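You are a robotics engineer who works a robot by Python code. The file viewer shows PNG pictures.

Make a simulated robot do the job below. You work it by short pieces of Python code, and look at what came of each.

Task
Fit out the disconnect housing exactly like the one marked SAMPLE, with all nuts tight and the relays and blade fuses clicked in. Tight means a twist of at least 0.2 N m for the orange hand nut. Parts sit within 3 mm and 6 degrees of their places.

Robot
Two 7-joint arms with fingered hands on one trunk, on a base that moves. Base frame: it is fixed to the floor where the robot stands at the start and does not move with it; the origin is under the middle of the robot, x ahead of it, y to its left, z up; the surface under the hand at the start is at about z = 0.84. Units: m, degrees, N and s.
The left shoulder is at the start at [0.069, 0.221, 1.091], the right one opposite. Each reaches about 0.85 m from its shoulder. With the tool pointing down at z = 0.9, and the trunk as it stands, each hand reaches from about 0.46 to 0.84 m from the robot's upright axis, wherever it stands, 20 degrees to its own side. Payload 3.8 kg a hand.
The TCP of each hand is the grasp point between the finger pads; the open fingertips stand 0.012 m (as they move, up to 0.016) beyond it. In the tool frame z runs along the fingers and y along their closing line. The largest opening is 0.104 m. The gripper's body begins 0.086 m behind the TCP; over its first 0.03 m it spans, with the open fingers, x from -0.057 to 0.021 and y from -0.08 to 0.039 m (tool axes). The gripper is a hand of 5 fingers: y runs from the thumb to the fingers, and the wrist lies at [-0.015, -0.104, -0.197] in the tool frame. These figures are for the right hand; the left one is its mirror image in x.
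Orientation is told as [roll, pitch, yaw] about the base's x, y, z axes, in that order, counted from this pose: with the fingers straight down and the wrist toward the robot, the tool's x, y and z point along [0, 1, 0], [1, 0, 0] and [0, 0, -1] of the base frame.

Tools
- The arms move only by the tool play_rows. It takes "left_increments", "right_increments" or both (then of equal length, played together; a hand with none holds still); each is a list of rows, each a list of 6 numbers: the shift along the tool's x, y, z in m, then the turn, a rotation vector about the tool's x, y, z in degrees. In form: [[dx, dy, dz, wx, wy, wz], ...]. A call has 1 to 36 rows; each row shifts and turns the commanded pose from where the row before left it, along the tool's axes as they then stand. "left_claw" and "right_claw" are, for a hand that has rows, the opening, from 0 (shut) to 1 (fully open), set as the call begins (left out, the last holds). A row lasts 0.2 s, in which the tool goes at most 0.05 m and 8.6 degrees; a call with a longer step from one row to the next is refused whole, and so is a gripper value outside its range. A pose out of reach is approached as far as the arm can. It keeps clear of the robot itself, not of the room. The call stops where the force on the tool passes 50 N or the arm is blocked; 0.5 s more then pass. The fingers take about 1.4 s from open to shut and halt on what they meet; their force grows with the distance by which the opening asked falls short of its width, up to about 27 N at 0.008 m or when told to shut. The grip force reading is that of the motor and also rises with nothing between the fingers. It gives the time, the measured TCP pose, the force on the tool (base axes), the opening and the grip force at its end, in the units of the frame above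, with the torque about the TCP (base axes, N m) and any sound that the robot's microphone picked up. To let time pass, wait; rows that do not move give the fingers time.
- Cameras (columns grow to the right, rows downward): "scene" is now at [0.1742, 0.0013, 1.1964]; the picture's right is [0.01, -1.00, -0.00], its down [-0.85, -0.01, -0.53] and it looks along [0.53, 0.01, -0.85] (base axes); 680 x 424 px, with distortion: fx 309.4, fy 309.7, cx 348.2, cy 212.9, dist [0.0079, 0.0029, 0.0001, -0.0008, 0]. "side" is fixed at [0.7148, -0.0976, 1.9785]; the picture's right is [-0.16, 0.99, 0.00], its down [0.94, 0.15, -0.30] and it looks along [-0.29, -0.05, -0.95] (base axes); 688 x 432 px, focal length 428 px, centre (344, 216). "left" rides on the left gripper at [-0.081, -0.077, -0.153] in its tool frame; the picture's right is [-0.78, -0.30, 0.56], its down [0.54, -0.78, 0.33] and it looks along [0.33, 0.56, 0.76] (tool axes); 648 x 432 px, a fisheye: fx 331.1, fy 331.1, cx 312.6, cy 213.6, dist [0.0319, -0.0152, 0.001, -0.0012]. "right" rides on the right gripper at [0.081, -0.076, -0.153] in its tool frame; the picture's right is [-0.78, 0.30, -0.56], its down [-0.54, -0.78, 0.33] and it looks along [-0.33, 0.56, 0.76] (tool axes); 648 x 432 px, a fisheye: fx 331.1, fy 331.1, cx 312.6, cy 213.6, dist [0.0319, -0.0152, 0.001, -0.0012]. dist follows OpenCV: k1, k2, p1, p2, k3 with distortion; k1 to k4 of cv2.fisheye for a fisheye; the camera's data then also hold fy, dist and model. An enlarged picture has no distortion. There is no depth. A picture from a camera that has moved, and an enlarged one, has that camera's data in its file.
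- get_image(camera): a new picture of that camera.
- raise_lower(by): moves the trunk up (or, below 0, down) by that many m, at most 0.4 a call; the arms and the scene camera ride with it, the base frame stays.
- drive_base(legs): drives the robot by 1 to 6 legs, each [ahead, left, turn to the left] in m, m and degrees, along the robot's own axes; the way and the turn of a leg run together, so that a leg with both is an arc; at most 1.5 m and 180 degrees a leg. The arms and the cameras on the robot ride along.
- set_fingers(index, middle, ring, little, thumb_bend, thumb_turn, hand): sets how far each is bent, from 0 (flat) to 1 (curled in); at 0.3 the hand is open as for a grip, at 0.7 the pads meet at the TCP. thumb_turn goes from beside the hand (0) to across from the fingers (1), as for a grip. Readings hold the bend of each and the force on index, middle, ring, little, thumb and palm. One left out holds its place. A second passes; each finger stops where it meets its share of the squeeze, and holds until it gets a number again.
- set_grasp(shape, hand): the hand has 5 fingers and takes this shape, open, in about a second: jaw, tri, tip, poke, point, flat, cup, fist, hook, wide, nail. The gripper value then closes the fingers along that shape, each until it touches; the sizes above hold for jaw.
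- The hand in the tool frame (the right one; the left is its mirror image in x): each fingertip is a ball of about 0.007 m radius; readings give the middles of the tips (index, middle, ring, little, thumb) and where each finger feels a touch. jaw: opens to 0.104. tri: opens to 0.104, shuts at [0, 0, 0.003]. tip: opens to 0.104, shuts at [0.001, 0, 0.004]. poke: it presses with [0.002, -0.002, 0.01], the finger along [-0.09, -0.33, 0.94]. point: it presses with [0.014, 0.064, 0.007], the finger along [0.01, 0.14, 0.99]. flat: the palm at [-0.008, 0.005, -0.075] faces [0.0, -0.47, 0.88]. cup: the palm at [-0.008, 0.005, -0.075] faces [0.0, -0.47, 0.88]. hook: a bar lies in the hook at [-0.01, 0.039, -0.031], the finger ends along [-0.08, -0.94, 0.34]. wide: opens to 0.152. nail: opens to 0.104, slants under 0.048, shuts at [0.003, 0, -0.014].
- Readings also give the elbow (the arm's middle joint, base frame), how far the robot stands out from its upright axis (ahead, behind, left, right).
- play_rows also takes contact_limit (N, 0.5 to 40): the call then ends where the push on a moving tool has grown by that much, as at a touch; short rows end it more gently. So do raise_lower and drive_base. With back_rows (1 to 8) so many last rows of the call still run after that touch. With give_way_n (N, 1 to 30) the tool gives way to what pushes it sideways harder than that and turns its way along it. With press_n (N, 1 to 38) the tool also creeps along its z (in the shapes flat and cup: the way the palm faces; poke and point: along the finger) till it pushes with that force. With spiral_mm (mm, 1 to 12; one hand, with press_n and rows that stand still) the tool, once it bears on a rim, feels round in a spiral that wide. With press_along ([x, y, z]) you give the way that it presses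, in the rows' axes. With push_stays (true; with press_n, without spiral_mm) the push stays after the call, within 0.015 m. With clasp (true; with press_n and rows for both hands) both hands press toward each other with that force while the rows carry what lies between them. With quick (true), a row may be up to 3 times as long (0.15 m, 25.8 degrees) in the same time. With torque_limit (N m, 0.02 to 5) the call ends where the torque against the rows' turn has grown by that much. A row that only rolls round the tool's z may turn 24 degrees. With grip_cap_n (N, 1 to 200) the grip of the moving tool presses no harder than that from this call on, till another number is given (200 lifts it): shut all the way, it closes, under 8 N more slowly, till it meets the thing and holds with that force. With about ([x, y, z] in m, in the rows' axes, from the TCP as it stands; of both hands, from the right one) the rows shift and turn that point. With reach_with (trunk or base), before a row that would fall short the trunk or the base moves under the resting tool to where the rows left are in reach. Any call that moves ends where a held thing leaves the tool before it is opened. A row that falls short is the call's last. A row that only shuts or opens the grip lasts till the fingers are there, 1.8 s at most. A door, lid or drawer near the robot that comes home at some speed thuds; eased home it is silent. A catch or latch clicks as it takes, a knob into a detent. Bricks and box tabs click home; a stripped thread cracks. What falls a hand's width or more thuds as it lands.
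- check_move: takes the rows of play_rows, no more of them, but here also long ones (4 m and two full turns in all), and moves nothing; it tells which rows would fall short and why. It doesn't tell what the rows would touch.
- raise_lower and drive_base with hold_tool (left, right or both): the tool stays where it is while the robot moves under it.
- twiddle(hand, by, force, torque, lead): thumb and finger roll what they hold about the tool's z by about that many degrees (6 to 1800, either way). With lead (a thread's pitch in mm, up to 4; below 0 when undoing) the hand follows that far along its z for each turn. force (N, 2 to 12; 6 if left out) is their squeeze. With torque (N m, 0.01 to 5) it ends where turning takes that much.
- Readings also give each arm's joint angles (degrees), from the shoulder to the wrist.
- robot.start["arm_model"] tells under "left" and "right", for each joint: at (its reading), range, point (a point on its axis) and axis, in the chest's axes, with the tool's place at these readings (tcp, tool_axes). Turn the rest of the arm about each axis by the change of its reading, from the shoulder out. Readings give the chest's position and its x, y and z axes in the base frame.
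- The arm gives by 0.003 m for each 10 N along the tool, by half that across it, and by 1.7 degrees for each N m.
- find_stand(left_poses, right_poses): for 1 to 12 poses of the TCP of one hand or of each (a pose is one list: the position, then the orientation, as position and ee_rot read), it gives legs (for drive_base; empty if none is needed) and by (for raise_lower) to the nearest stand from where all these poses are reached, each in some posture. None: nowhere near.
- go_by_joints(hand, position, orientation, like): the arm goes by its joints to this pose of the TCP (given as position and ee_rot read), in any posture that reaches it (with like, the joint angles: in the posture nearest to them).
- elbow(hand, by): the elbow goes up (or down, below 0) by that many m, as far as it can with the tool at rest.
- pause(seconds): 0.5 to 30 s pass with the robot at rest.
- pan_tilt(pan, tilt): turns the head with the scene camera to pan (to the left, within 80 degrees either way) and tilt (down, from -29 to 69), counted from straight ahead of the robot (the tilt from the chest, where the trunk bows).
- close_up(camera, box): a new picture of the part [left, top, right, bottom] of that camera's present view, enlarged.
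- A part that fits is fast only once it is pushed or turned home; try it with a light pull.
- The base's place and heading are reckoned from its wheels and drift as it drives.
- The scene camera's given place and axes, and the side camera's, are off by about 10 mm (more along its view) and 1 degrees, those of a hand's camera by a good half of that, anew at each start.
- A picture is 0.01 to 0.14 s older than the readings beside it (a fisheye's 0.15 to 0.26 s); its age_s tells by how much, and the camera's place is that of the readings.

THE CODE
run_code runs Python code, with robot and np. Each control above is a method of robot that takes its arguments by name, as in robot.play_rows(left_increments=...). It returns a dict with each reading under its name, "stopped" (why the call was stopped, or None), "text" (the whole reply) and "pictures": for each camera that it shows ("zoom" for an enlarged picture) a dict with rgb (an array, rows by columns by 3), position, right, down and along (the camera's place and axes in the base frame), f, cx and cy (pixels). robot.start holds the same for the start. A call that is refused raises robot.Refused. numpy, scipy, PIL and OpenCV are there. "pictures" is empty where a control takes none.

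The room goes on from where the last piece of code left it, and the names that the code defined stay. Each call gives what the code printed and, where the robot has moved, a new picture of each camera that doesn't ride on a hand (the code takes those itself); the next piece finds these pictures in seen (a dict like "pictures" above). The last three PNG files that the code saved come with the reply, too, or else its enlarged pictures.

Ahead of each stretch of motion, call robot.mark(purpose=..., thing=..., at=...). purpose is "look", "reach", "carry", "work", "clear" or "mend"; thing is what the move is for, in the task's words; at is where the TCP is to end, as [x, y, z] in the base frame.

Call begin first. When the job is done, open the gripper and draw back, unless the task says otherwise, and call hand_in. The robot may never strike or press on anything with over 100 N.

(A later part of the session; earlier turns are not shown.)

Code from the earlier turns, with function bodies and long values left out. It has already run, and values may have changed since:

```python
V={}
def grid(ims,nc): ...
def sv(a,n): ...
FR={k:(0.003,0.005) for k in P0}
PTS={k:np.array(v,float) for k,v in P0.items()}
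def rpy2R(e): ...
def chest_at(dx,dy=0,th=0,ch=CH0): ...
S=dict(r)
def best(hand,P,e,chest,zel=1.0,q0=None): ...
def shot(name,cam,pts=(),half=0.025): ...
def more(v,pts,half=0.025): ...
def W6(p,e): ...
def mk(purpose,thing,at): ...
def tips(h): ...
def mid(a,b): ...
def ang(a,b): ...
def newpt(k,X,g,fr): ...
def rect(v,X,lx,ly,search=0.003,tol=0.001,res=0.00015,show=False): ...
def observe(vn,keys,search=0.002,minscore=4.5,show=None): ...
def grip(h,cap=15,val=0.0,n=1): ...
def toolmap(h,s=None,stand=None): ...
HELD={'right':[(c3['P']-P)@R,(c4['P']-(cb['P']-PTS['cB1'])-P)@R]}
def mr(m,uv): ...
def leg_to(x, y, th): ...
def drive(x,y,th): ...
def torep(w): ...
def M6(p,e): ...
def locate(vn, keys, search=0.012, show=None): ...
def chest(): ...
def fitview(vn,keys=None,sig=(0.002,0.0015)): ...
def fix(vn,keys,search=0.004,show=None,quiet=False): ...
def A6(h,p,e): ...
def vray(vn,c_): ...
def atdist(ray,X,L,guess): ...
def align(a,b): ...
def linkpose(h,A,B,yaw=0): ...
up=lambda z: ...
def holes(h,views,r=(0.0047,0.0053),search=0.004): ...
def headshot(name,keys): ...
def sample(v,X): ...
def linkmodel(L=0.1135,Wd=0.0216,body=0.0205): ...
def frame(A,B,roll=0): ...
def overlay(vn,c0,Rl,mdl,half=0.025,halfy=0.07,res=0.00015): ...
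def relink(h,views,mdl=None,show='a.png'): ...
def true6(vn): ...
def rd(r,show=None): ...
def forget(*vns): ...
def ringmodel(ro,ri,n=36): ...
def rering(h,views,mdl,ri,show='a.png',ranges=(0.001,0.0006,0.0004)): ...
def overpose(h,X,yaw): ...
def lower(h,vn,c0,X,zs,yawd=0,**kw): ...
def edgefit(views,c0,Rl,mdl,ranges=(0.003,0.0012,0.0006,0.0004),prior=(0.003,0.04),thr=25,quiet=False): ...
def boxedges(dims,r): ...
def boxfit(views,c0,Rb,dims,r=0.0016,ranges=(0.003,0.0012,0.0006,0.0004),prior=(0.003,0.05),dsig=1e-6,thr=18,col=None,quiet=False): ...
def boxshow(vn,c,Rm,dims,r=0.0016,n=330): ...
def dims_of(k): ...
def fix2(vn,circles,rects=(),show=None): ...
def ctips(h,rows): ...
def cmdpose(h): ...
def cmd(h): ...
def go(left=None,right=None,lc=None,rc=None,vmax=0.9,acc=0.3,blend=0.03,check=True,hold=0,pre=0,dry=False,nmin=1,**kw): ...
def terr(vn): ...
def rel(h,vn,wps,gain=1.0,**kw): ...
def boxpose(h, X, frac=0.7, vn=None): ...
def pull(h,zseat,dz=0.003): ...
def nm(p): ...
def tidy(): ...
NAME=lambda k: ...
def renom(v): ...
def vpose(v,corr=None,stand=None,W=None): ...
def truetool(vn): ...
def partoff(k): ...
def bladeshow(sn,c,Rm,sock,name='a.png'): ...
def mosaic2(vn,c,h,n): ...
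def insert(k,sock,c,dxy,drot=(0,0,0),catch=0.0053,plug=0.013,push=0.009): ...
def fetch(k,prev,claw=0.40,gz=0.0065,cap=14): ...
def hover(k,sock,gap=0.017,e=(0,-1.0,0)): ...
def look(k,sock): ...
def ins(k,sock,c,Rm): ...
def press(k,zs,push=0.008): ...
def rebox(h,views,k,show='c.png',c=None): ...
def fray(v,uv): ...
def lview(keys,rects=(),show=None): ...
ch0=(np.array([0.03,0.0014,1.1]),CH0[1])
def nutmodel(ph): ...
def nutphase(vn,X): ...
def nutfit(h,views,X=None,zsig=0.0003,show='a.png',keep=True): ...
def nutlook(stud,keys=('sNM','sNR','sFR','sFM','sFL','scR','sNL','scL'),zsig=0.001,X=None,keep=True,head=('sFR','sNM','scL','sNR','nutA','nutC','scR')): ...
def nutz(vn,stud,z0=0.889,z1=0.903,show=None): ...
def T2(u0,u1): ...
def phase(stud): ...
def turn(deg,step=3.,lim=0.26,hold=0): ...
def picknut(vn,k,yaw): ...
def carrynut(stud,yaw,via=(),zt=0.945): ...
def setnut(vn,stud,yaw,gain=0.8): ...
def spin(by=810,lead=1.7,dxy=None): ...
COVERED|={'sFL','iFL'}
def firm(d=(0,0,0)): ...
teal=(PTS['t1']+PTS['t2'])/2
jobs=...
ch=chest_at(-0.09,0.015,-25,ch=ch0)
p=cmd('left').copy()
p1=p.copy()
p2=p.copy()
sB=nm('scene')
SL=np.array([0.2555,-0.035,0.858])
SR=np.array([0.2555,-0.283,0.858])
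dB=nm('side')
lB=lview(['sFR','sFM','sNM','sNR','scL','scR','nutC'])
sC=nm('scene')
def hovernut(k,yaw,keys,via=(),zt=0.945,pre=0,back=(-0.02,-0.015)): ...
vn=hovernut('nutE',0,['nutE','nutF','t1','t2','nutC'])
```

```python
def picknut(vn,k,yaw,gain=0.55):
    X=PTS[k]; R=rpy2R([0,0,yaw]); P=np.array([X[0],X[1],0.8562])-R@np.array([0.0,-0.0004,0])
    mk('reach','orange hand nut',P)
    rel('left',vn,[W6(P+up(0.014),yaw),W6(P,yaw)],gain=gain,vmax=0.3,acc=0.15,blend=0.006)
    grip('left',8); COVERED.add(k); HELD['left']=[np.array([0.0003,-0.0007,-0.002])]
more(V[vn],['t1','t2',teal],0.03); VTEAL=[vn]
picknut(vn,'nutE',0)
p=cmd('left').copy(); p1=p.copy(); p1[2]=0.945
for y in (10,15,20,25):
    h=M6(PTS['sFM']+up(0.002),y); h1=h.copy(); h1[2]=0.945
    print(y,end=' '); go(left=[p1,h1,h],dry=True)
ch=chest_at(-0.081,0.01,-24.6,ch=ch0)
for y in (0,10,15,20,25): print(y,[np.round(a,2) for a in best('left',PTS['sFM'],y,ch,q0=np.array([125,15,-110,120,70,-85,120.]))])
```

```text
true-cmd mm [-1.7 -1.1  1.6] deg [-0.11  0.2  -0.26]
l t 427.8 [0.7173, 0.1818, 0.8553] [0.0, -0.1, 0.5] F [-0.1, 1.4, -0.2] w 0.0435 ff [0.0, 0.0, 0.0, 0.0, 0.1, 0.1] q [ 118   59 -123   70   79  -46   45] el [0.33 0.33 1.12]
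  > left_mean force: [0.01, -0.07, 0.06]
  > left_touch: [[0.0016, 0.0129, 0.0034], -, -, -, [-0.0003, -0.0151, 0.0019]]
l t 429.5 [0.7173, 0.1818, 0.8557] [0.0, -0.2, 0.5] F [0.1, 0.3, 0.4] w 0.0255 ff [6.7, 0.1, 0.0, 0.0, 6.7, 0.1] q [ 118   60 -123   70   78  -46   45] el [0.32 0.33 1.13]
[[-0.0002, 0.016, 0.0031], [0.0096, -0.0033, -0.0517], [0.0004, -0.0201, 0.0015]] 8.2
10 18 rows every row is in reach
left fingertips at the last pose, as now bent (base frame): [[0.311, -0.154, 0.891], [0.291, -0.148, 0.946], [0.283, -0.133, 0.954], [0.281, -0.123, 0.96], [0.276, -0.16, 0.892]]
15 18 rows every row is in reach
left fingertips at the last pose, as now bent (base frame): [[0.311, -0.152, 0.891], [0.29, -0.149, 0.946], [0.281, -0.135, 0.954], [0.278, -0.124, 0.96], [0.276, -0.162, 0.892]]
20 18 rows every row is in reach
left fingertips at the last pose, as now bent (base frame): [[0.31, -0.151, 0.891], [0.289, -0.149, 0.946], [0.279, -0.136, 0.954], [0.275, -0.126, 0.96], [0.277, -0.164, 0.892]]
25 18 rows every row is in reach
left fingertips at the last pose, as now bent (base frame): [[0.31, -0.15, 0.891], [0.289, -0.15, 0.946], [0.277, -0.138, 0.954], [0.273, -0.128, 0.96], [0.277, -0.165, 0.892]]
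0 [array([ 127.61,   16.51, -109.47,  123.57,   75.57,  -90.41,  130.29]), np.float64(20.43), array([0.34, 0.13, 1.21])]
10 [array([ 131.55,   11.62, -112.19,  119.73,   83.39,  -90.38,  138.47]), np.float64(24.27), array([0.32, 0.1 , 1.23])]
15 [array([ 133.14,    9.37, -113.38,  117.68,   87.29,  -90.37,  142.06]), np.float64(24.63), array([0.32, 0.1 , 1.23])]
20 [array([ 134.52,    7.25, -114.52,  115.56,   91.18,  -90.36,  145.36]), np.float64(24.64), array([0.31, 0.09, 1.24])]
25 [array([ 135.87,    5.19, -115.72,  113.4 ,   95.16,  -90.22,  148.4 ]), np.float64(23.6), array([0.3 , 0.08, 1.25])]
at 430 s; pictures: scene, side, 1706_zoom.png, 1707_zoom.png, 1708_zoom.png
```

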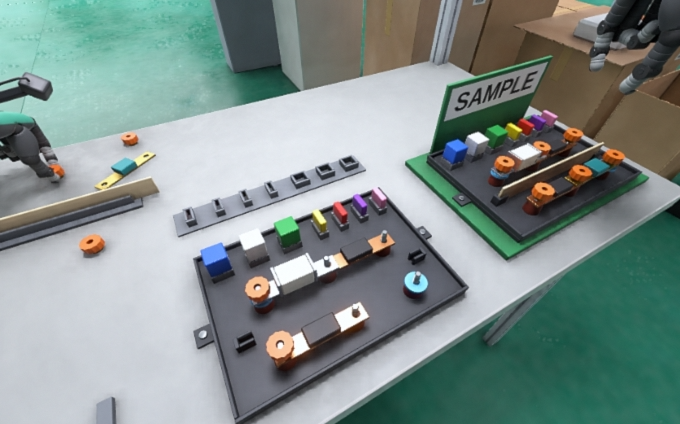

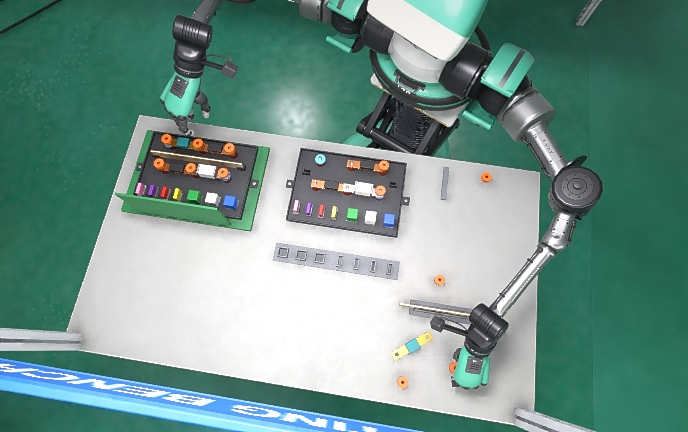

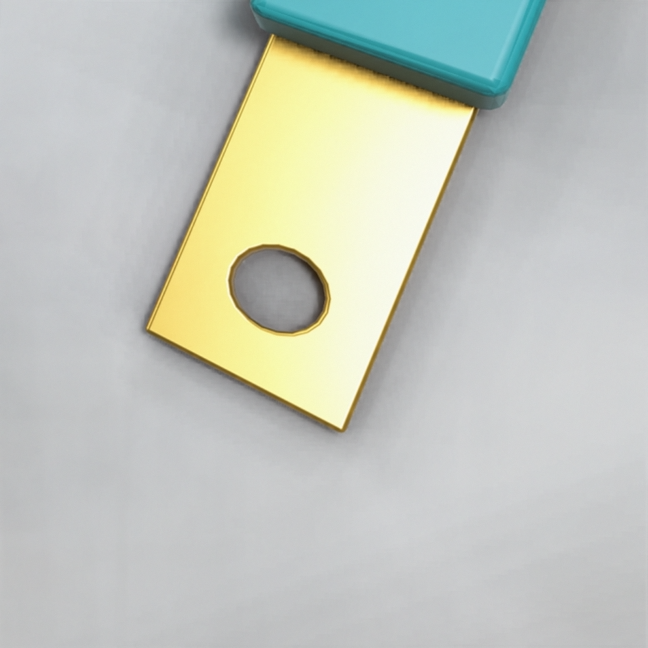

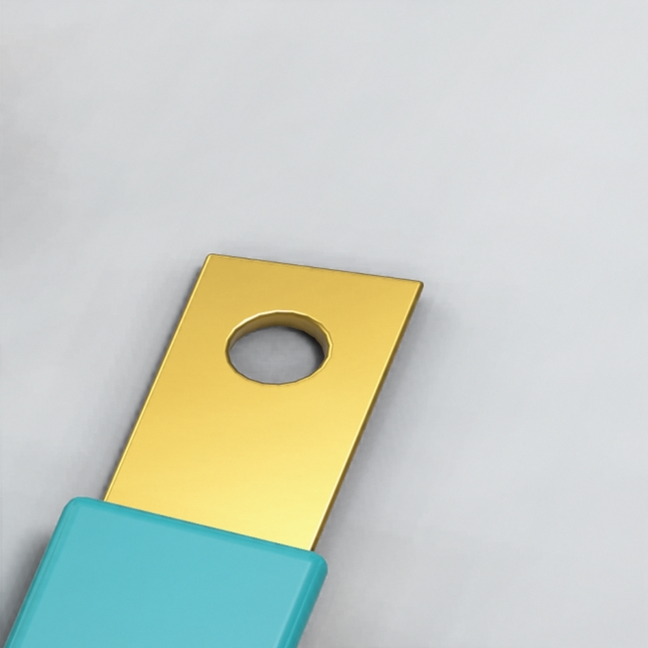

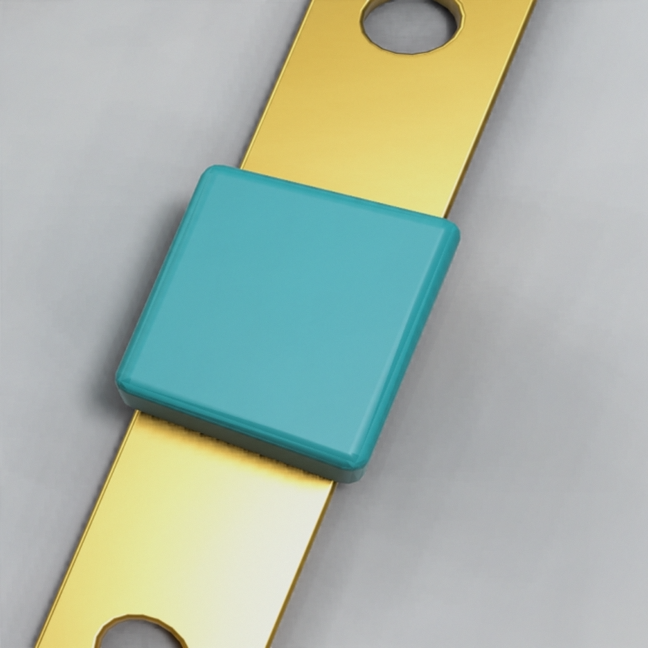

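```python
for s_ in ('NL','FL'): PTS['n'+s_]=np.r_[PTS['s'+s_][:2],0.8964]; FR['n'+s_]=FR['nutA']
HELD['left'][0][2]=-0.0022
carrynut('sFM',18)
vn,c0,n0=nutlook('sFM',keys=('sNM','sNR','sFR','scR','nNL','scL'),zsig=0.0007,head=('sFR','sNM','scL','sNR','nutC','scR','nNL','nFL'))
```

```text
> left_mean force: [-0.02, -0.23, -0.22]
  > left_touch: [[0.0009, 0.0121, 0.0036], -, -, -, [-0.0013, -0.0141, 0.0033]]
l t 433.9 [0.2977, -0.1574, 0.9153] [0.0, 0.1, 18.3] F [0.1, -0.2, -0.3] w 0.0199 ff [3.3, 0.0, 0.1, 0.0, 3.3, 0.0] q [ 129   11 -107  115   87  -98  141] el [0.32 0.1  1.22]
l112 n ['sNM', 'sNR', 'sFR', 'scR', 'nNL'] worst 0.09 true-read mm [-2.9 -1.5 -0.1] rot [-0.01  0.06 -0.01] true [ 0.2923 -0.1612  0.9152  0.008   0.1631 17.8843]
  true-cmd mm [-1.8 -2.2  1.8] deg [ 0.01  0.16 -0.12]
scene113 n 8 worst 0.15 [ 0.   0.6 -0.2]
edges 161 median mm 0.09 shift [-0.3 -0.3  0.4] [-0.1   0.39  1.12]
nut top [ 0.2922 -0.1612  0.9179] tilt deg [0.4 0.1] phase 15.0 in hand [-0.1 -0.1 -2.6]
bottom - stud [-0.8 -2.6  8.2]
at 434 s; pictures: scene, side, b.png, a.png
```

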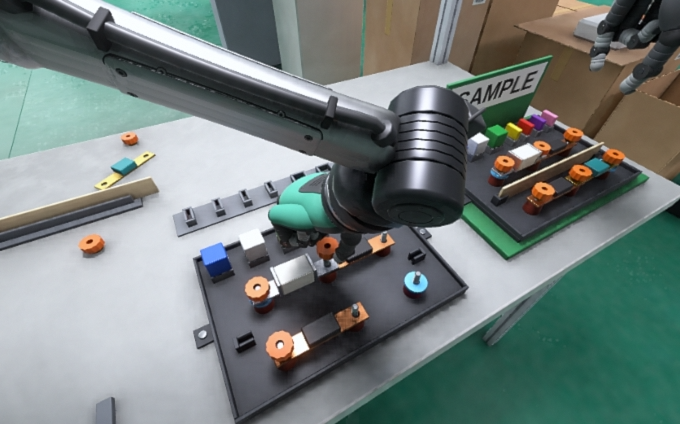

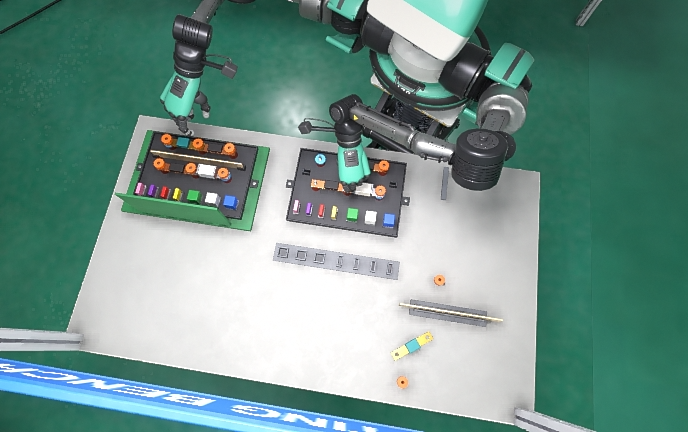

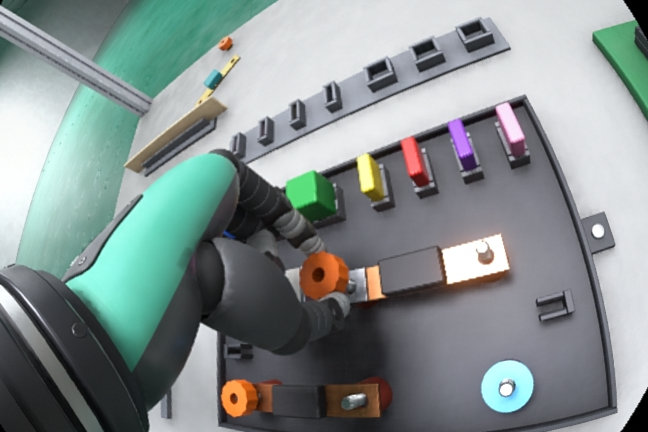

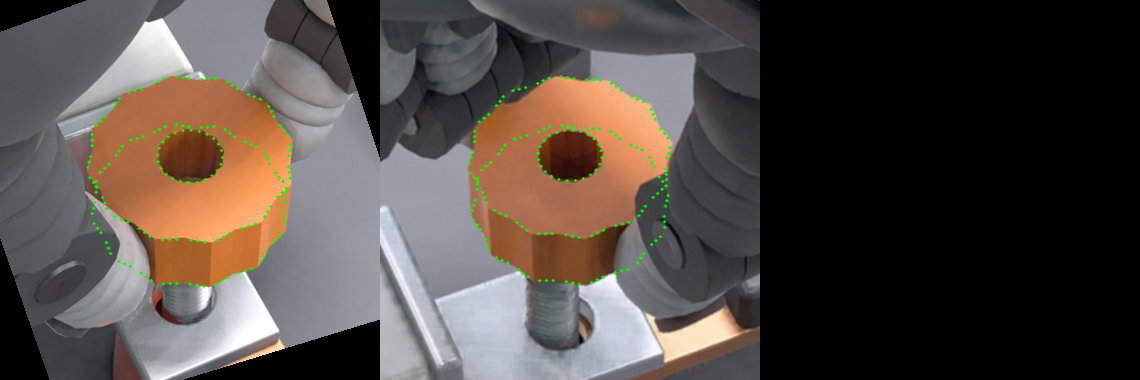

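```python
KF=dict(keys=('sNM','sNR','sFR','scR','nNL','scL'),head=('sFR','sNM','scL','sNR','nutC','scR','nNL','nFL'))
setnut(vn,'sFM',18,gain=0.7)
vn,c0,n0=nutlook('sFM',zsig=0.002,keep=False,**KF)
```

```text
true-cmd mm [-1.8 -2.2  1.8] deg [ 0.01  0.16 -0.12]
STOPPED: stopped in row 7 (left hand): the force on the tool changed by as much as was asked; the commanded pose now lies on the row's line, as far along as the tool got
  > left_mean force: [1.87, -0.89, 2.06]
  > left_touch: [[0.0009, 0.0122, 0.0039], -, -, -, [-0.0002, -0.0143, 0.0036]]
l t 435.8 [0.2969, -0.1555, 0.895] [0.0, 0.1, 18.3] F [1.5, -0.7, 1.4] w 0.0204 ff [6.5, 0.0, 0.0, 0.0, 5.7, 0.0] q [ 127   11 -109  116   85  -97  143] el [0.33 0.1  1.21]
l114 n ['sNM', 'sNR', 'sFR', 'scR', 'nNL'] worst 0.08 true-read mm [-1.3 -0.8  1.8] rot [-0.03  0.06 -0.04] true [ 0.2932 -0.1586  0.8968 -0.0079  0.1671 17.856 ]
  true-cmd mm [-1.4 -0.8 -0.2] deg [ 0.14  0.1  -0.03]
scene115 n 6 worst 0.14 [-0.   0.4 -0.2]
edges 135 median mm 0.09 shift [-0.1 -0.2  0.4] [ 0.34 -0.42  0.64]
nut top [ 0.2929 -0.1587  0.8999] tilt deg [-0.4 -0.3] phase 15.1 in hand [-0.  -0.3 -3. ]
bottom - stud [ 0.1  0.1 -9.8]
at 436 s; pictures: scene, side, b.png, a.png
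```

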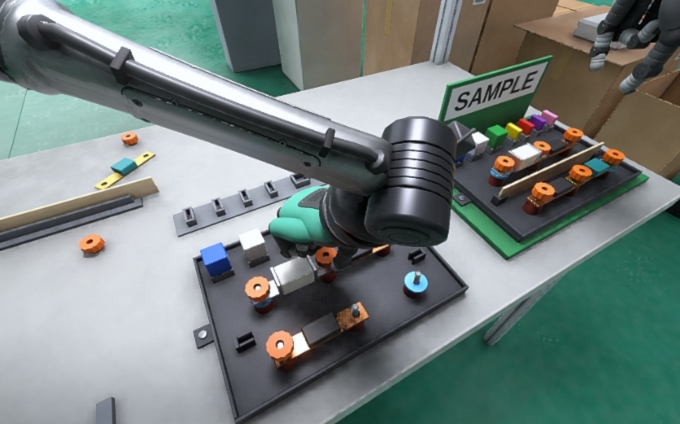

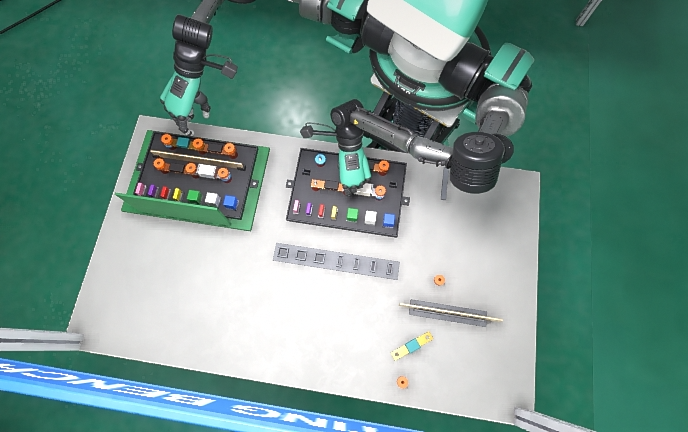

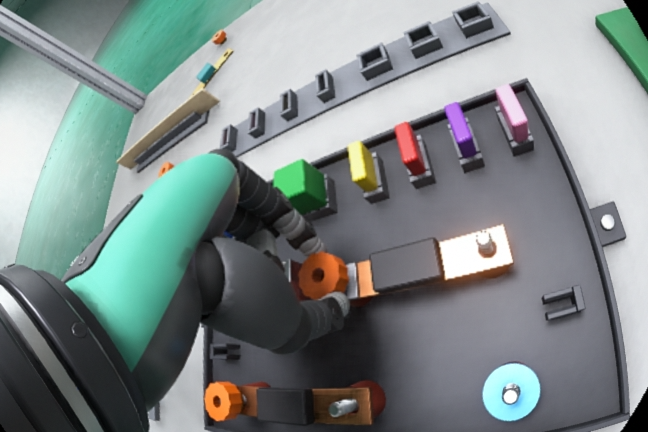

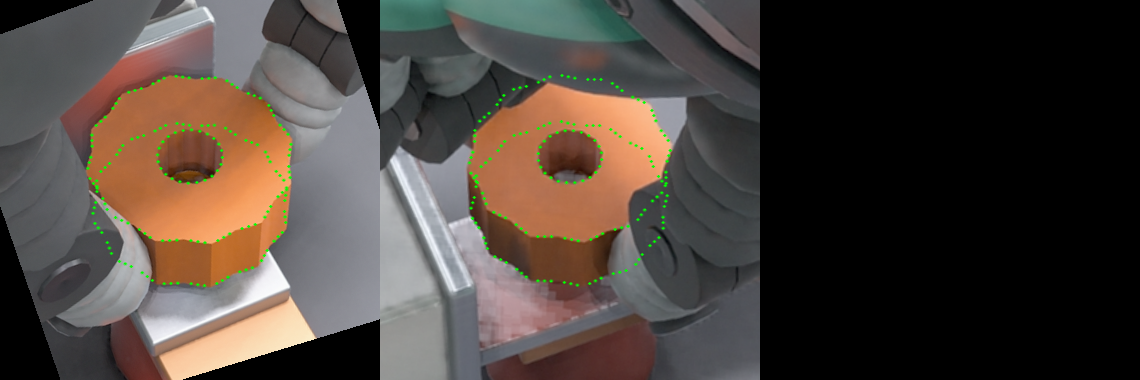

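```python
def phase(stud):
    vn=nm('l'); v=shot(vn,'left'); fix2(vn,[k for k in('sNM','sNR','sFR','sFM','scR','scL','nNL','nFL','nFM','nFR','nNM','nNR') if k in PTS and k not in COVERED and k[1:]!=stud[1:]]); forget(vn)
    z,ph,im=nutz(vn,stud,0.894,0.902,show='a.png'); ph2=nutphase(vn,np.r_[PTS[stud][:2],z])%30; t=true6(vn); print('phase %.1f'%ph2,'tcp-stud mm',((t[:3]-np.r_[PTS[stud][:2],z])*1000).round(1)); return z,ph2,t
COVERED|={'sFM','iFM'}
spin(800,1.5)
z,ph,t=phase('sFM')
```

```text
> fingers rolled: 798.0
  > strokes: 24
l t 483.5 [0.2973, -0.1556, 0.896] [0.0, 0.1, 18.3] F [0.2, 0.1, -1.0] w 0.0278 ff [0.0, 0.0, 0.1, 0.0, 0.1, 0.0] q [ 127   11 -109  116   85  -97  143] el [0.33 0.1  1.21]
l116 n ['sNM', 'sNR', 'sFR', 'scR', 'nNL'] worst 0.07 true-read mm [-2.4 -0.5 -0.4] rot [-0.02  0.07 -0.03] true [ 0.2925 -0.1584  0.8956 -0.0009  0.1779 17.8632]
l116 sFM nut top 0.8962 phase 9 score 54.2
phase 9.7 tcp-stud mm [-0.4  0.3 -0.6]
at 483 s; pictures: scene, side, a.png
```

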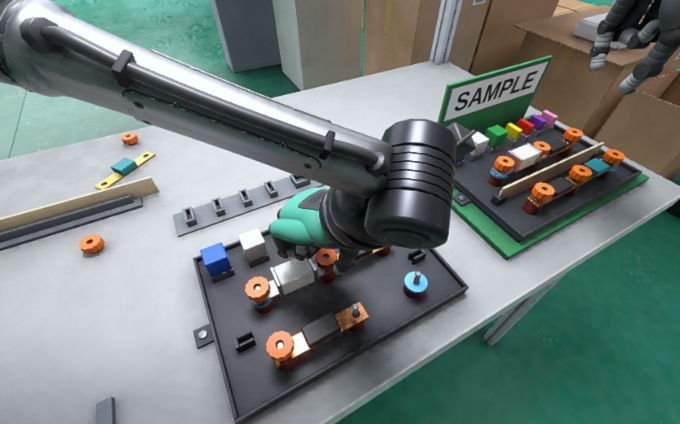

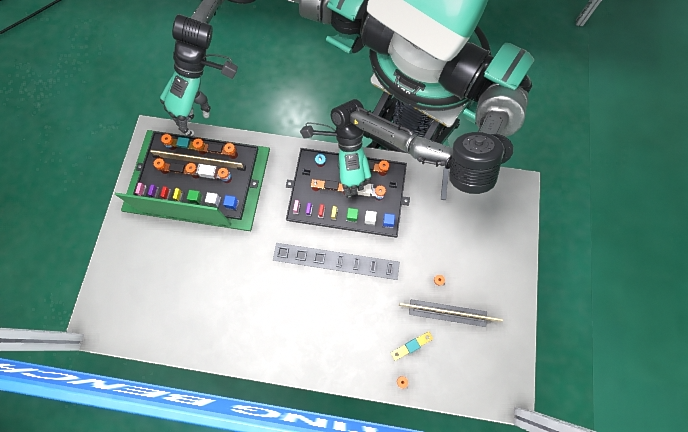

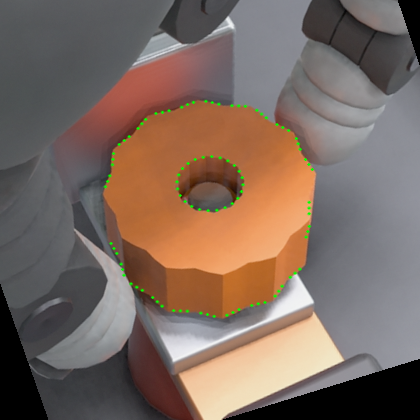

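```python
def tighten(stud,t,deg=45,step=3.0,target=0.29):
    R=rpy2R([0,0,t[5]]); P=np.r_[PTS[stud][:2],0.8946]+R@np.array([0,0.0006,0]); d=(P-t[:3])*0.8
    firm(d); T0=S['left_ft_torque'][2]
    turn(deg,step,lim=float(np.clip(target-T0,0.2,0.33)))
    return phase(stud)
z,ph,t=tighten('sFM',t)
```

```text
> left_mean force: [-0.15, 0.06, 0.58]
  > left_touch: [[-0.0002, 0.0123, 0.0043], -, -, -, [0.0003, -0.0138, 0.0034]]
l t 484.8 [0.297, -0.1552, 0.8952] [0.0, 0.1, 18.3] F [-0.9, 0.1, 0.0] w 0.0166 ff [26.2, 0.0, 0.0, 0.1, 26.6, 0.0] q [ 127   11 -109  116   85  -97  143] el [0.33 0.1  1.21]
T0 [0.02, -0.03, 0.0] 27.5
  > left_touch: [[-0.0012, 0.0119, 0.0033], -, -, -, [-0.002, -0.0147, 0.0036]]
l t 489.3 [0.2972, -0.155, 0.8952] [0.1, 0.1, -26.3] F [-0.8, 0.2, 1.1] w 0.0164 ff [27.1, 0.0, 0.0, 0.0, 27.9, 0.0] q [ 131   26 -113  131   66  -74  107] el [0.34 0.18 1.22]
T [0.0, -0.01, 0.25] [[0.0006, 0.015, 0.0033], [-0.0017, -0.0182, 0.0029]]
l117 n ['sNM', 'sNR', 'sFR', 'scR', 'nFL'] worst 0.17 true-read mm [-0.8  0.1 -0.3] rot [-0.   -0.02  0.68] true [  0.294   -0.1572   0.8949   0.1046   0.0854 -26.0251]
l117 sFM nut top 0.8964 phase 9 score 47.6
phase 8.0 tcp-stud mm [ 1.1  1.5 -1.5]
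at 489 s; pictures: scene, side, a.png
```

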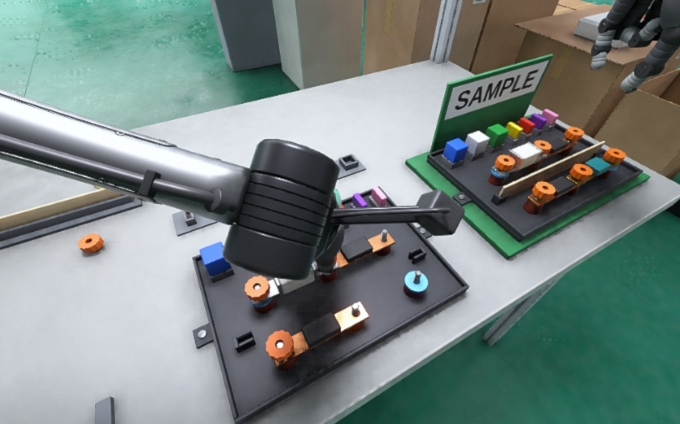

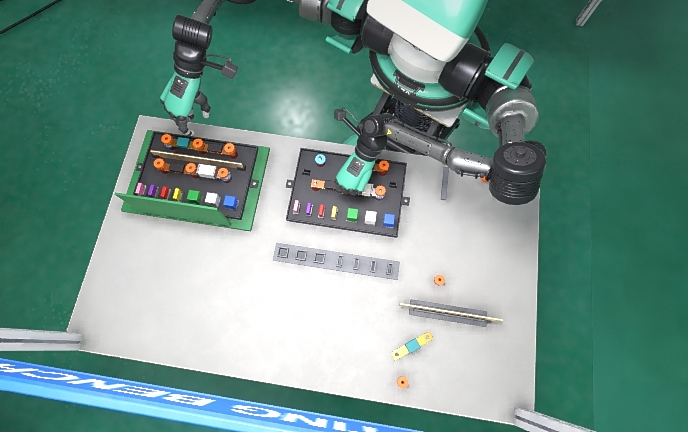

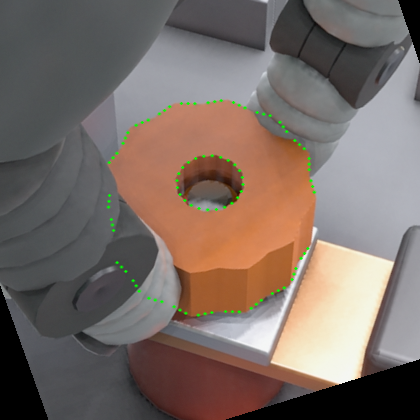

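```python
X=PTS['sFM']+np.array([-0.012,0.014,0])
vn=nm('l'); shot(vn,'left',[X],0.03)
sn=nm('scene'); shot(sn,'scene',[X],0.03)
dn=nm('side'); shot(dn,'side',[X],0.03)
sv(grid([mosaic2(v_,X,0.03,450)['rgb'] for v_ in(vn,sn,dn)],3),'a.png')
```

```text
at 489 s; pictures: a.png
```

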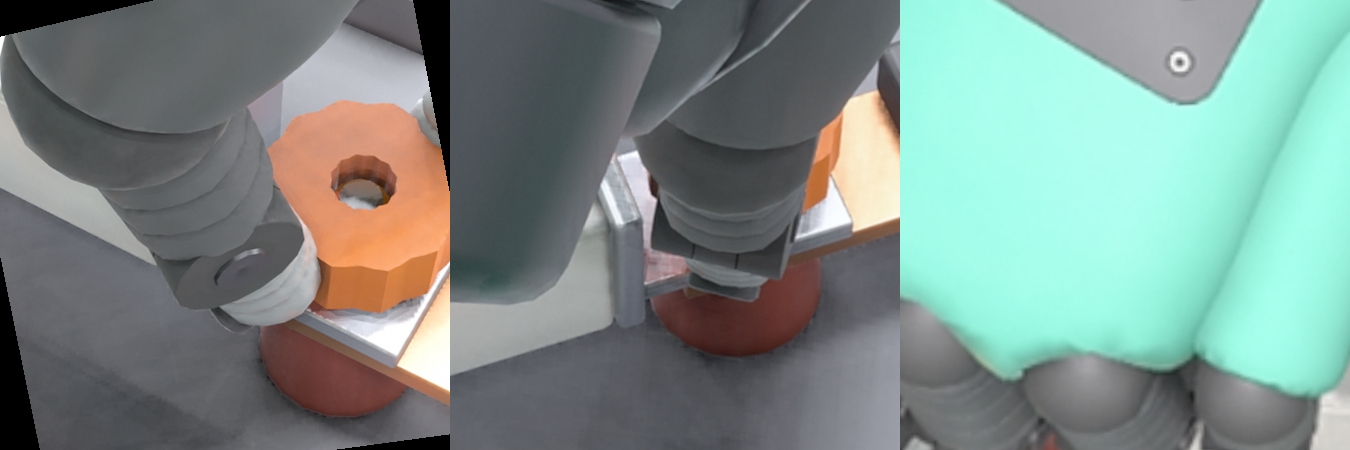

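```python
turn(7.5,2.5,lim=0.06)
PTS['nFM']=np.r_[PTS['sFM'][:2],0.8963]; FR['nFM']=FR['nutA']
p=cmd('left').copy(); p1=p.copy(); p1[2]=0.945
mk('clear','orange hand nut',p1)
go(left=[p1,M6([0.748,0.045,0.945],-5),M6(np.r_[PTS['nutF'][:2],0.888],-5),M6(np.r_[PTS['nutF'][:2],0.855],-5)],dry=True)
```

```text
> left_touch: [[-0.0015, 0.0117, 0.0041], -, -, -, [-0.0019, -0.0137, 0.0025]]
l t 490.1 [0.2973, -0.1553, 0.8953] [-0.3, 0.1, -33.5] F [-1.3, 0.8, 0.0] w 0.0163 ff [27.3, 0.1, 0.0, 0.1, 28.4, 0.1] q [ 130   30 -113  132   64  -70  100] el [0.34 0.2  1.21]
T [-0.04, 0.0, 0.26] [[0.0006, 0.015, 0.0033], [-0.0017, -0.0182, 0.0029]]
18 rows every row is in reach
left fingertips at the last pose, as now bent (base frame): [[0.784, 0.057, 0.851], [0.767, 0.067, 0.914], [0.767, 0.083, 0.921], [0.767, 0.095, 0.926], [0.751, 0.057, 0.852]]
at 490 s; pictures: scene, side
```

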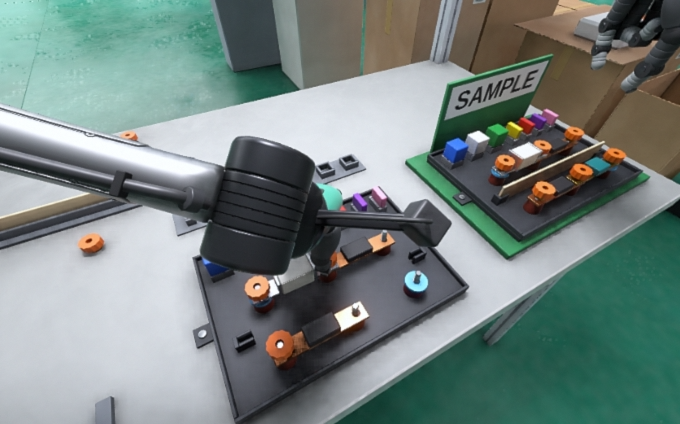

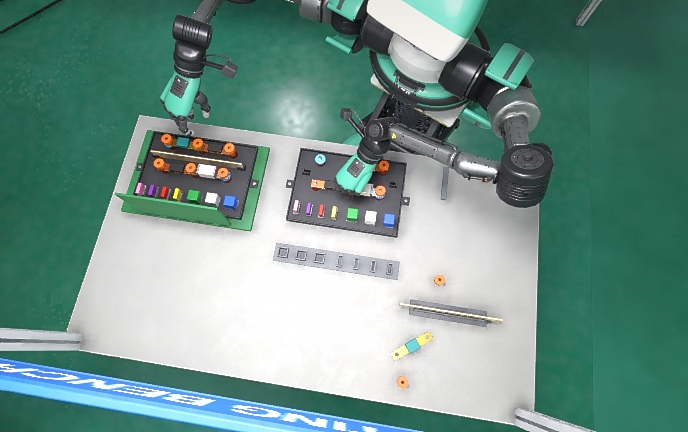

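```python
z,ph,t=phase('sFM')
r=robot.get_image(camera='side'); print({k:v for k,v in r.items() if 'torque' in k or k=='t'})
```

```text
l121 n ['sNM', 'sNR', 'sFR', 'nFL', 'scR'] worst 0.30 true-read mm [-0.7  0.1 -0.3] rot [ 0.36 -0.13  1.65] true [  0.2941  -0.1575   0.895    0.0697   0.1904 -32.2516]
l121 sFM nut top 0.8962 phase 3 score 48.0
phase 3.2 tcp-stud mm [ 1.2  1.2 -1.2]
{}
at 490 s; pictures: a.png
```

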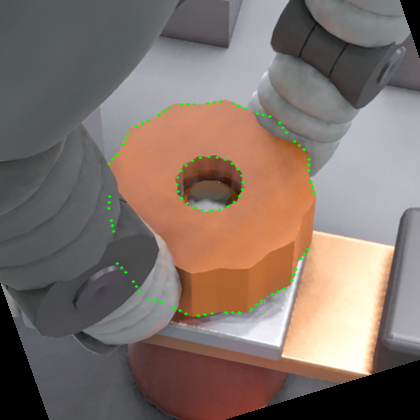

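```python
p=cmd('left').copy(); p1=p.copy(); p1[2]=0.93
mk('clear','orange hand nut',p1)
X=PTS['nutF']; hov=M6([X[0],X[1],0.888],-5)
p2=p.copy(); p2[:3]+=[0.04,0.02,0]; p2[2]=0.955; p2[5]+=3
go(left=[p1,p2,M6([0.748,0.045,0.945],-5),hov],lc=0.33,pre=2,hold=2,blend=0.02)
vn=lview(['nutF','t1','t2'],show='a.png'); terr(vn)
```

```text
> left_mean force: [0.22, 0.21, 0.15]
l t 495.3 [0.7703, 0.059, 0.888] [0.2, 0.0, -4.6] F [0.1, -0.8, 0.8] w 0.0328 ff [0.1, 0.1, 0.0, 0.1, 0.1, 0.0] q [ 110   34 -114   41   90  -50   32] el [0.37 0.21 1.12]
l122 n ['nutF', 't2'] worst 0.02 true-read mm [-3.7 -1.3  1.3] rot [ 0.06 -0.08 -0.07] true [ 0.7657  0.0521  0.8893  0.2619 -0.0717 -5.0732]
  true-cmd mm [-2.3  0.2  1.3] deg [ 0.26 -0.07 -0.07]
at 495 s; pictures: scene, side, a.png, b.png
```

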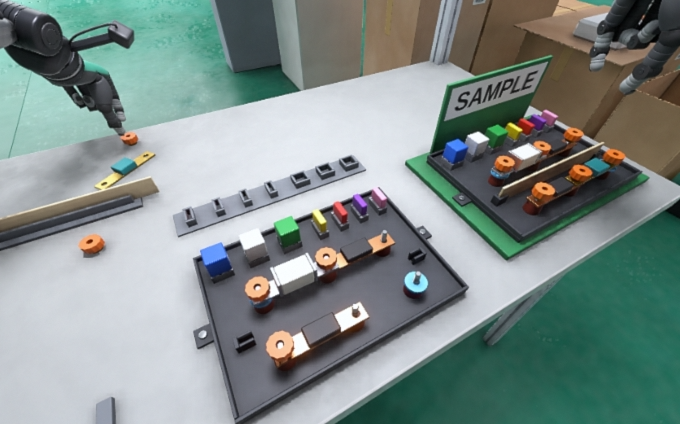

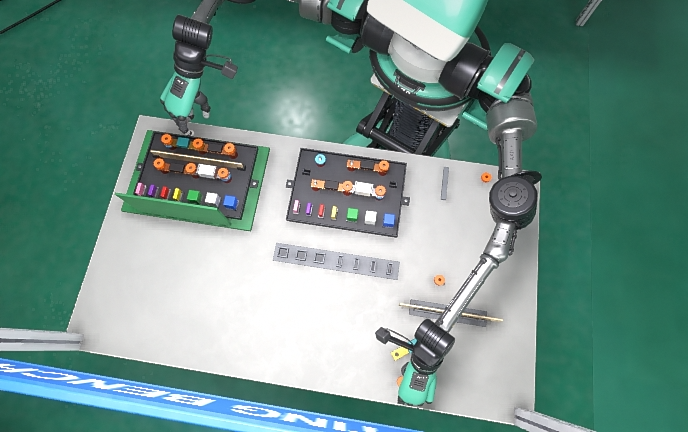

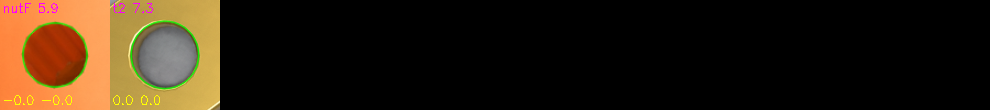

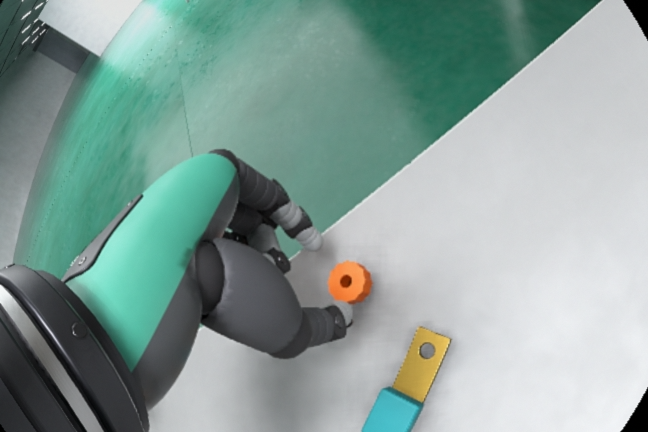

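```python
def picknut(vn,k,yaw,gain=0.6):
    X=PTS[k]; R=rpy2R([0,0,yaw]); P=np.array([X[0],X[1],0.8562])-R@np.array([0.0,-0.0004,0])
    mk('reach','orange hand nut',P)
    rel('left',vn,[W6(P+up(0.016),yaw),W6(P,yaw)],gain=gain,vmax=0.3,acc=0.15,blend=0.006,lc=0.42)
    grip('left',8); COVERED.add(k); HELD['left']=[np.array([0.0003,-0.0007,-0.0025])]
picknut(vn,'nutF',-5,gain=0.75)
carrynut('sFR',0)
KF=dict(keys=('sNM','sNR','scR','nNL','nFM'),head=('sNM','scL','sNR','nutC','scR','nNL','nFL','nFM'))
vn,c0,n0=nutlook('sFR',zsig=0.0007,**KF)
```

```text
true-cmd mm [-2.3  0.2  1.3] deg [ 0.26 -0.07 -0.07]
l t 496.3 [0.7722, 0.0581, 0.8559] [-0.4, 0.2, -4.5] F [0.3, 0.1, 0.5] w 0.0403 ff [0.0, 0.0, 0.1, 0.0, 0.1, 0.0] q [ 106   33 -113   38   91  -47   31] el [0.37 0.2  1.1 ]
  > left_mean force: [0.13, 0.18, 0.01]
  > left_touch: [[0.0, 0.0118, 0.0044], -, -, -, [-0.001, -0.014, 0.0031]]
l t 497.8 [0.7725, 0.0578, 0.8556] [-0.4, 0.2, -4.5] F [-0.1, 0.0, -0.2] w 0.0196 ff [7.7, 0.1, 0.0, 0.0, 7.7, 0.0] q [ 106   33 -113   38   91  -47   31] el [0.37 0.2  1.1 ]
[[0.0006, 0.0156, 0.0035], [0.008, -0.0031, -0.0518], [-0.0001, -0.0191, 0.0028]] 7.5
  > left_mean force: [0.4, -0.01, -0.32]
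  > left_touch: [[-0.0002, 0.0124, 0.0038], -, -, -, [-0.0007, -0.014, 0.0024]]
l t 502.2 [0.2983, -0.2449, 0.9141] [0.0, 0.3, 0.3] F [-0.3, 0.2, -0.9] w 0.0201 ff [7.3, 0.0, 0.1, 0.1, 7.2, 0.1] q [ 129    1 -109  103   82  -87  124] el [0.3  0.06 1.22]
l123 n ['scR', 'sNR'] worst 0.03 true-read mm [-2.7 -0.3  0.8] rot [ 0.05 -0.   -0.07] true [ 0.2926 -0.2475  0.9149  0.0459  0.2985 -0.1804]
  true-cmd mm [-1.4  0.7  1.7] deg [ 0.05  0.3  -0.18]
scene124 n 8 worst 0.16 [ 0.   0.4 -0.2]
edges 157 median mm 0.11 shift [-0.4 -0.2  0.4] [ 0.33 -0.28 -0.55]
nut top [ 0.2925 -0.2478  0.9178] tilt deg [-0.3 -0.3] phase 6.3 in hand [-0.3 -0.1 -2.9]
bottom - stud [-0.2  1.   8.1]
at 502 s; pictures: scene, side, b.png, a.png
```

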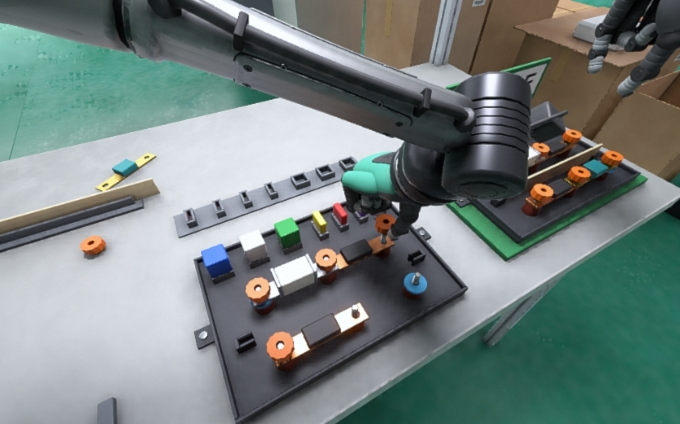

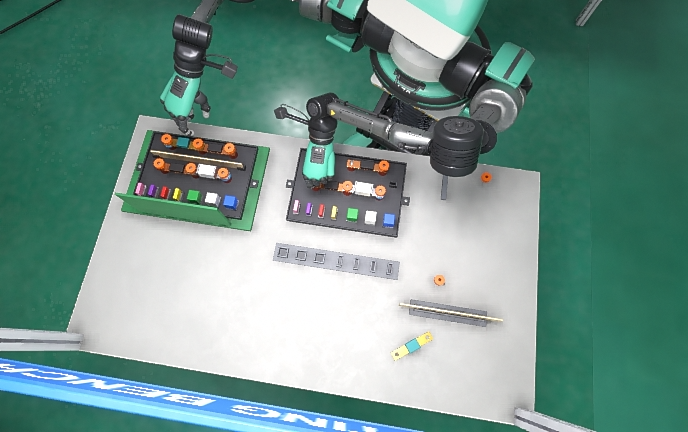

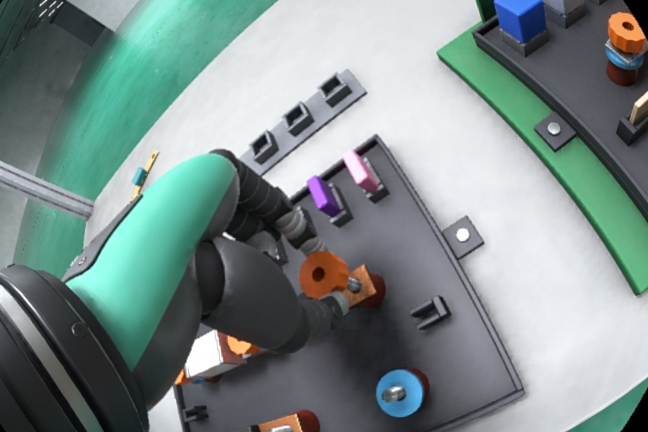

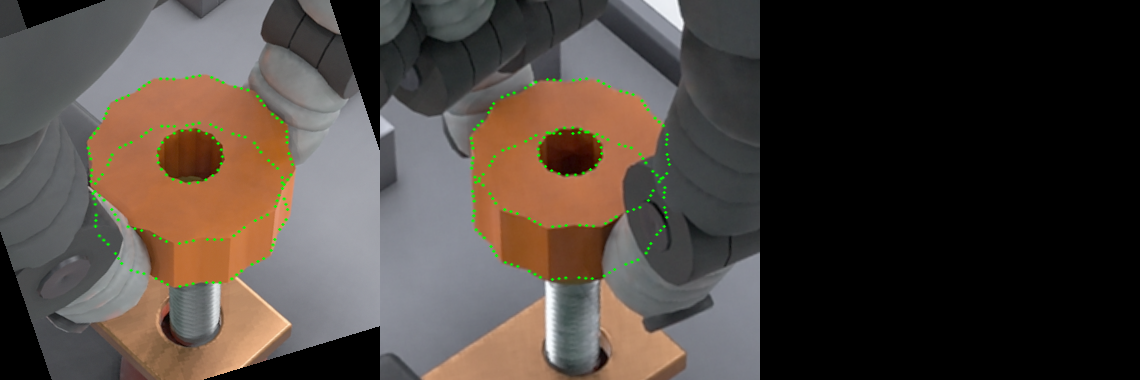

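```python
setnut(vn,'sFR',0,gain=0.85)
vn,c0,n0=nutlook('sFR',zsig=0.002,keep=False,**KF)
```

```text
true-cmd mm [-1.4  0.7  1.7] deg [ 0.05  0.3  -0.18]
STOPPED: stopped in row 7 (left hand): the force on the tool changed by as much as was asked; the commanded pose now lies on the row's line, as far along as the tool got
  > left_mean force: [0.99, 1.28, 1.55]
  > left_touch: [[0.0006, 0.0113, 0.0033], -, -, -, [-0.0002, -0.0147, 0.0024]]
l t 504.3 [0.2976, -0.2453, 0.8962] [-0.2, -0.3, 0.8] F [0.3, 0.7, 0.5] w 0.0199 ff [7.8, 0.0, 0.0, 0.0, 7.5, 0.0] q [ 127    0 -110  102   80  -87  126] el [0.31 0.05 1.21]
l125 n ['sNR', 'scR'] worst 0.01 true-read mm [-1.8 -1.   0.2] rot [ 0.   -0.03  0.06] true [ 0.2927 -0.2486  0.8964 -0.1981 -0.3257  0.4537]
  true-cmd mm [-1.4 -0.1  0.4] deg [0.   0.03 0.06]
scene126 n 8 worst 0.16 [ 0.1  0.4 -0.1]
edges 162 median mm 0.09 shift [-0.5 -0.5  1. ] [-0.27 -0.72 -0.21]
nut top [ 0.2928 -0.2486  0.9004] tilt deg [-0.7  0.3] phase 6.8 in hand [-0.1  0.1 -3.9]
bottom - stud [ 0.2 -0.1 -9.3]
at 504 s; pictures: scene, side, b.png, a.png
```

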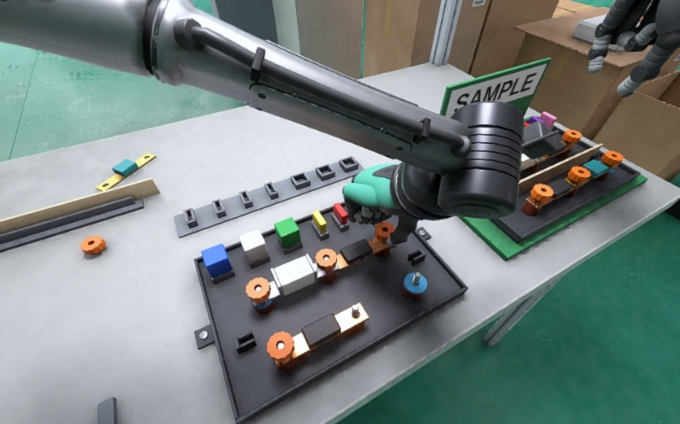

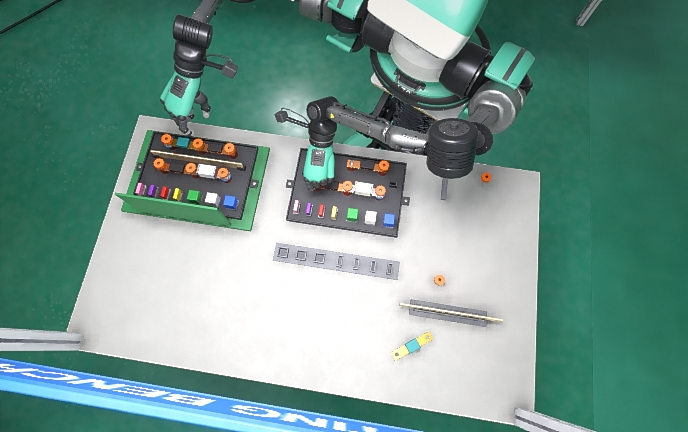

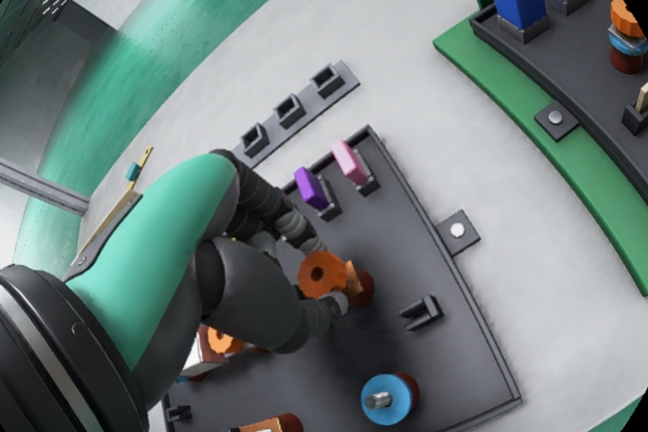

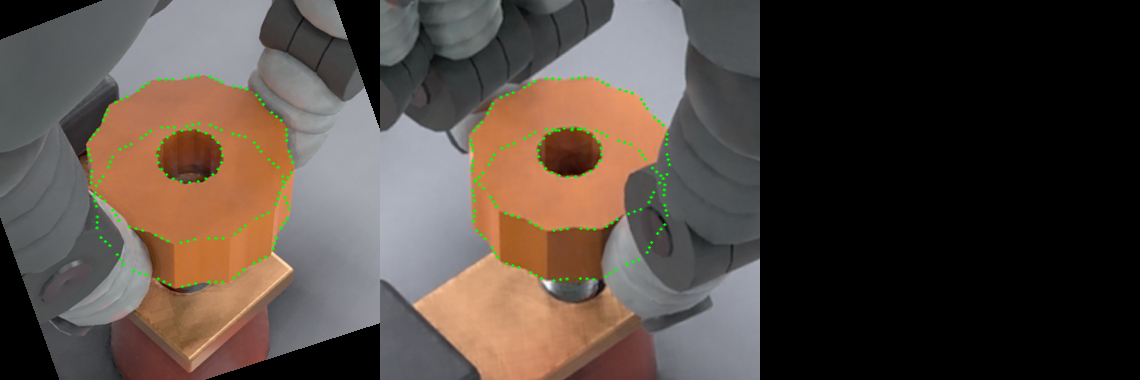

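```python
COVERED|={'sFR','iFR'}
spin(800,1.4)
z,ph,t=phase('sFR')
```

```text
STOPPED: it turns too hard, or the strokes slip, at about 0.14 N m
  > fingers rolled: 791.0
  > strokes: 22
  > stopped: it turns too hard, or the strokes slip, at about 0.14 N m
l t 548.1 [0.2976, -0.2473, 0.8944] [-0.2, -0.3, 0.8] F [-1.3, -0.1, -0.1] w 0.0285 ff [0.1, 0.1, 0.1, 0.1, 0.0, 0.0] q [ 127    0 -110  102   80  -87  126] el [0.31 0.05 1.21]
l127 n ['sNR', 'scR'] worst 0.07 true-read mm [-1.7  0.8 -0.2] rot [0.07 0.1  0.02] true [ 0.2928 -0.2488  0.8942 -0.1297 -0.1971  0.4092]
l127 sFR nut top 0.8966 phase 27 score 55.4
phase 25.5 tcp-stud mm [-0.1 -0.2 -2.4]
at 548 s; pictures: scene, side, a.png
```

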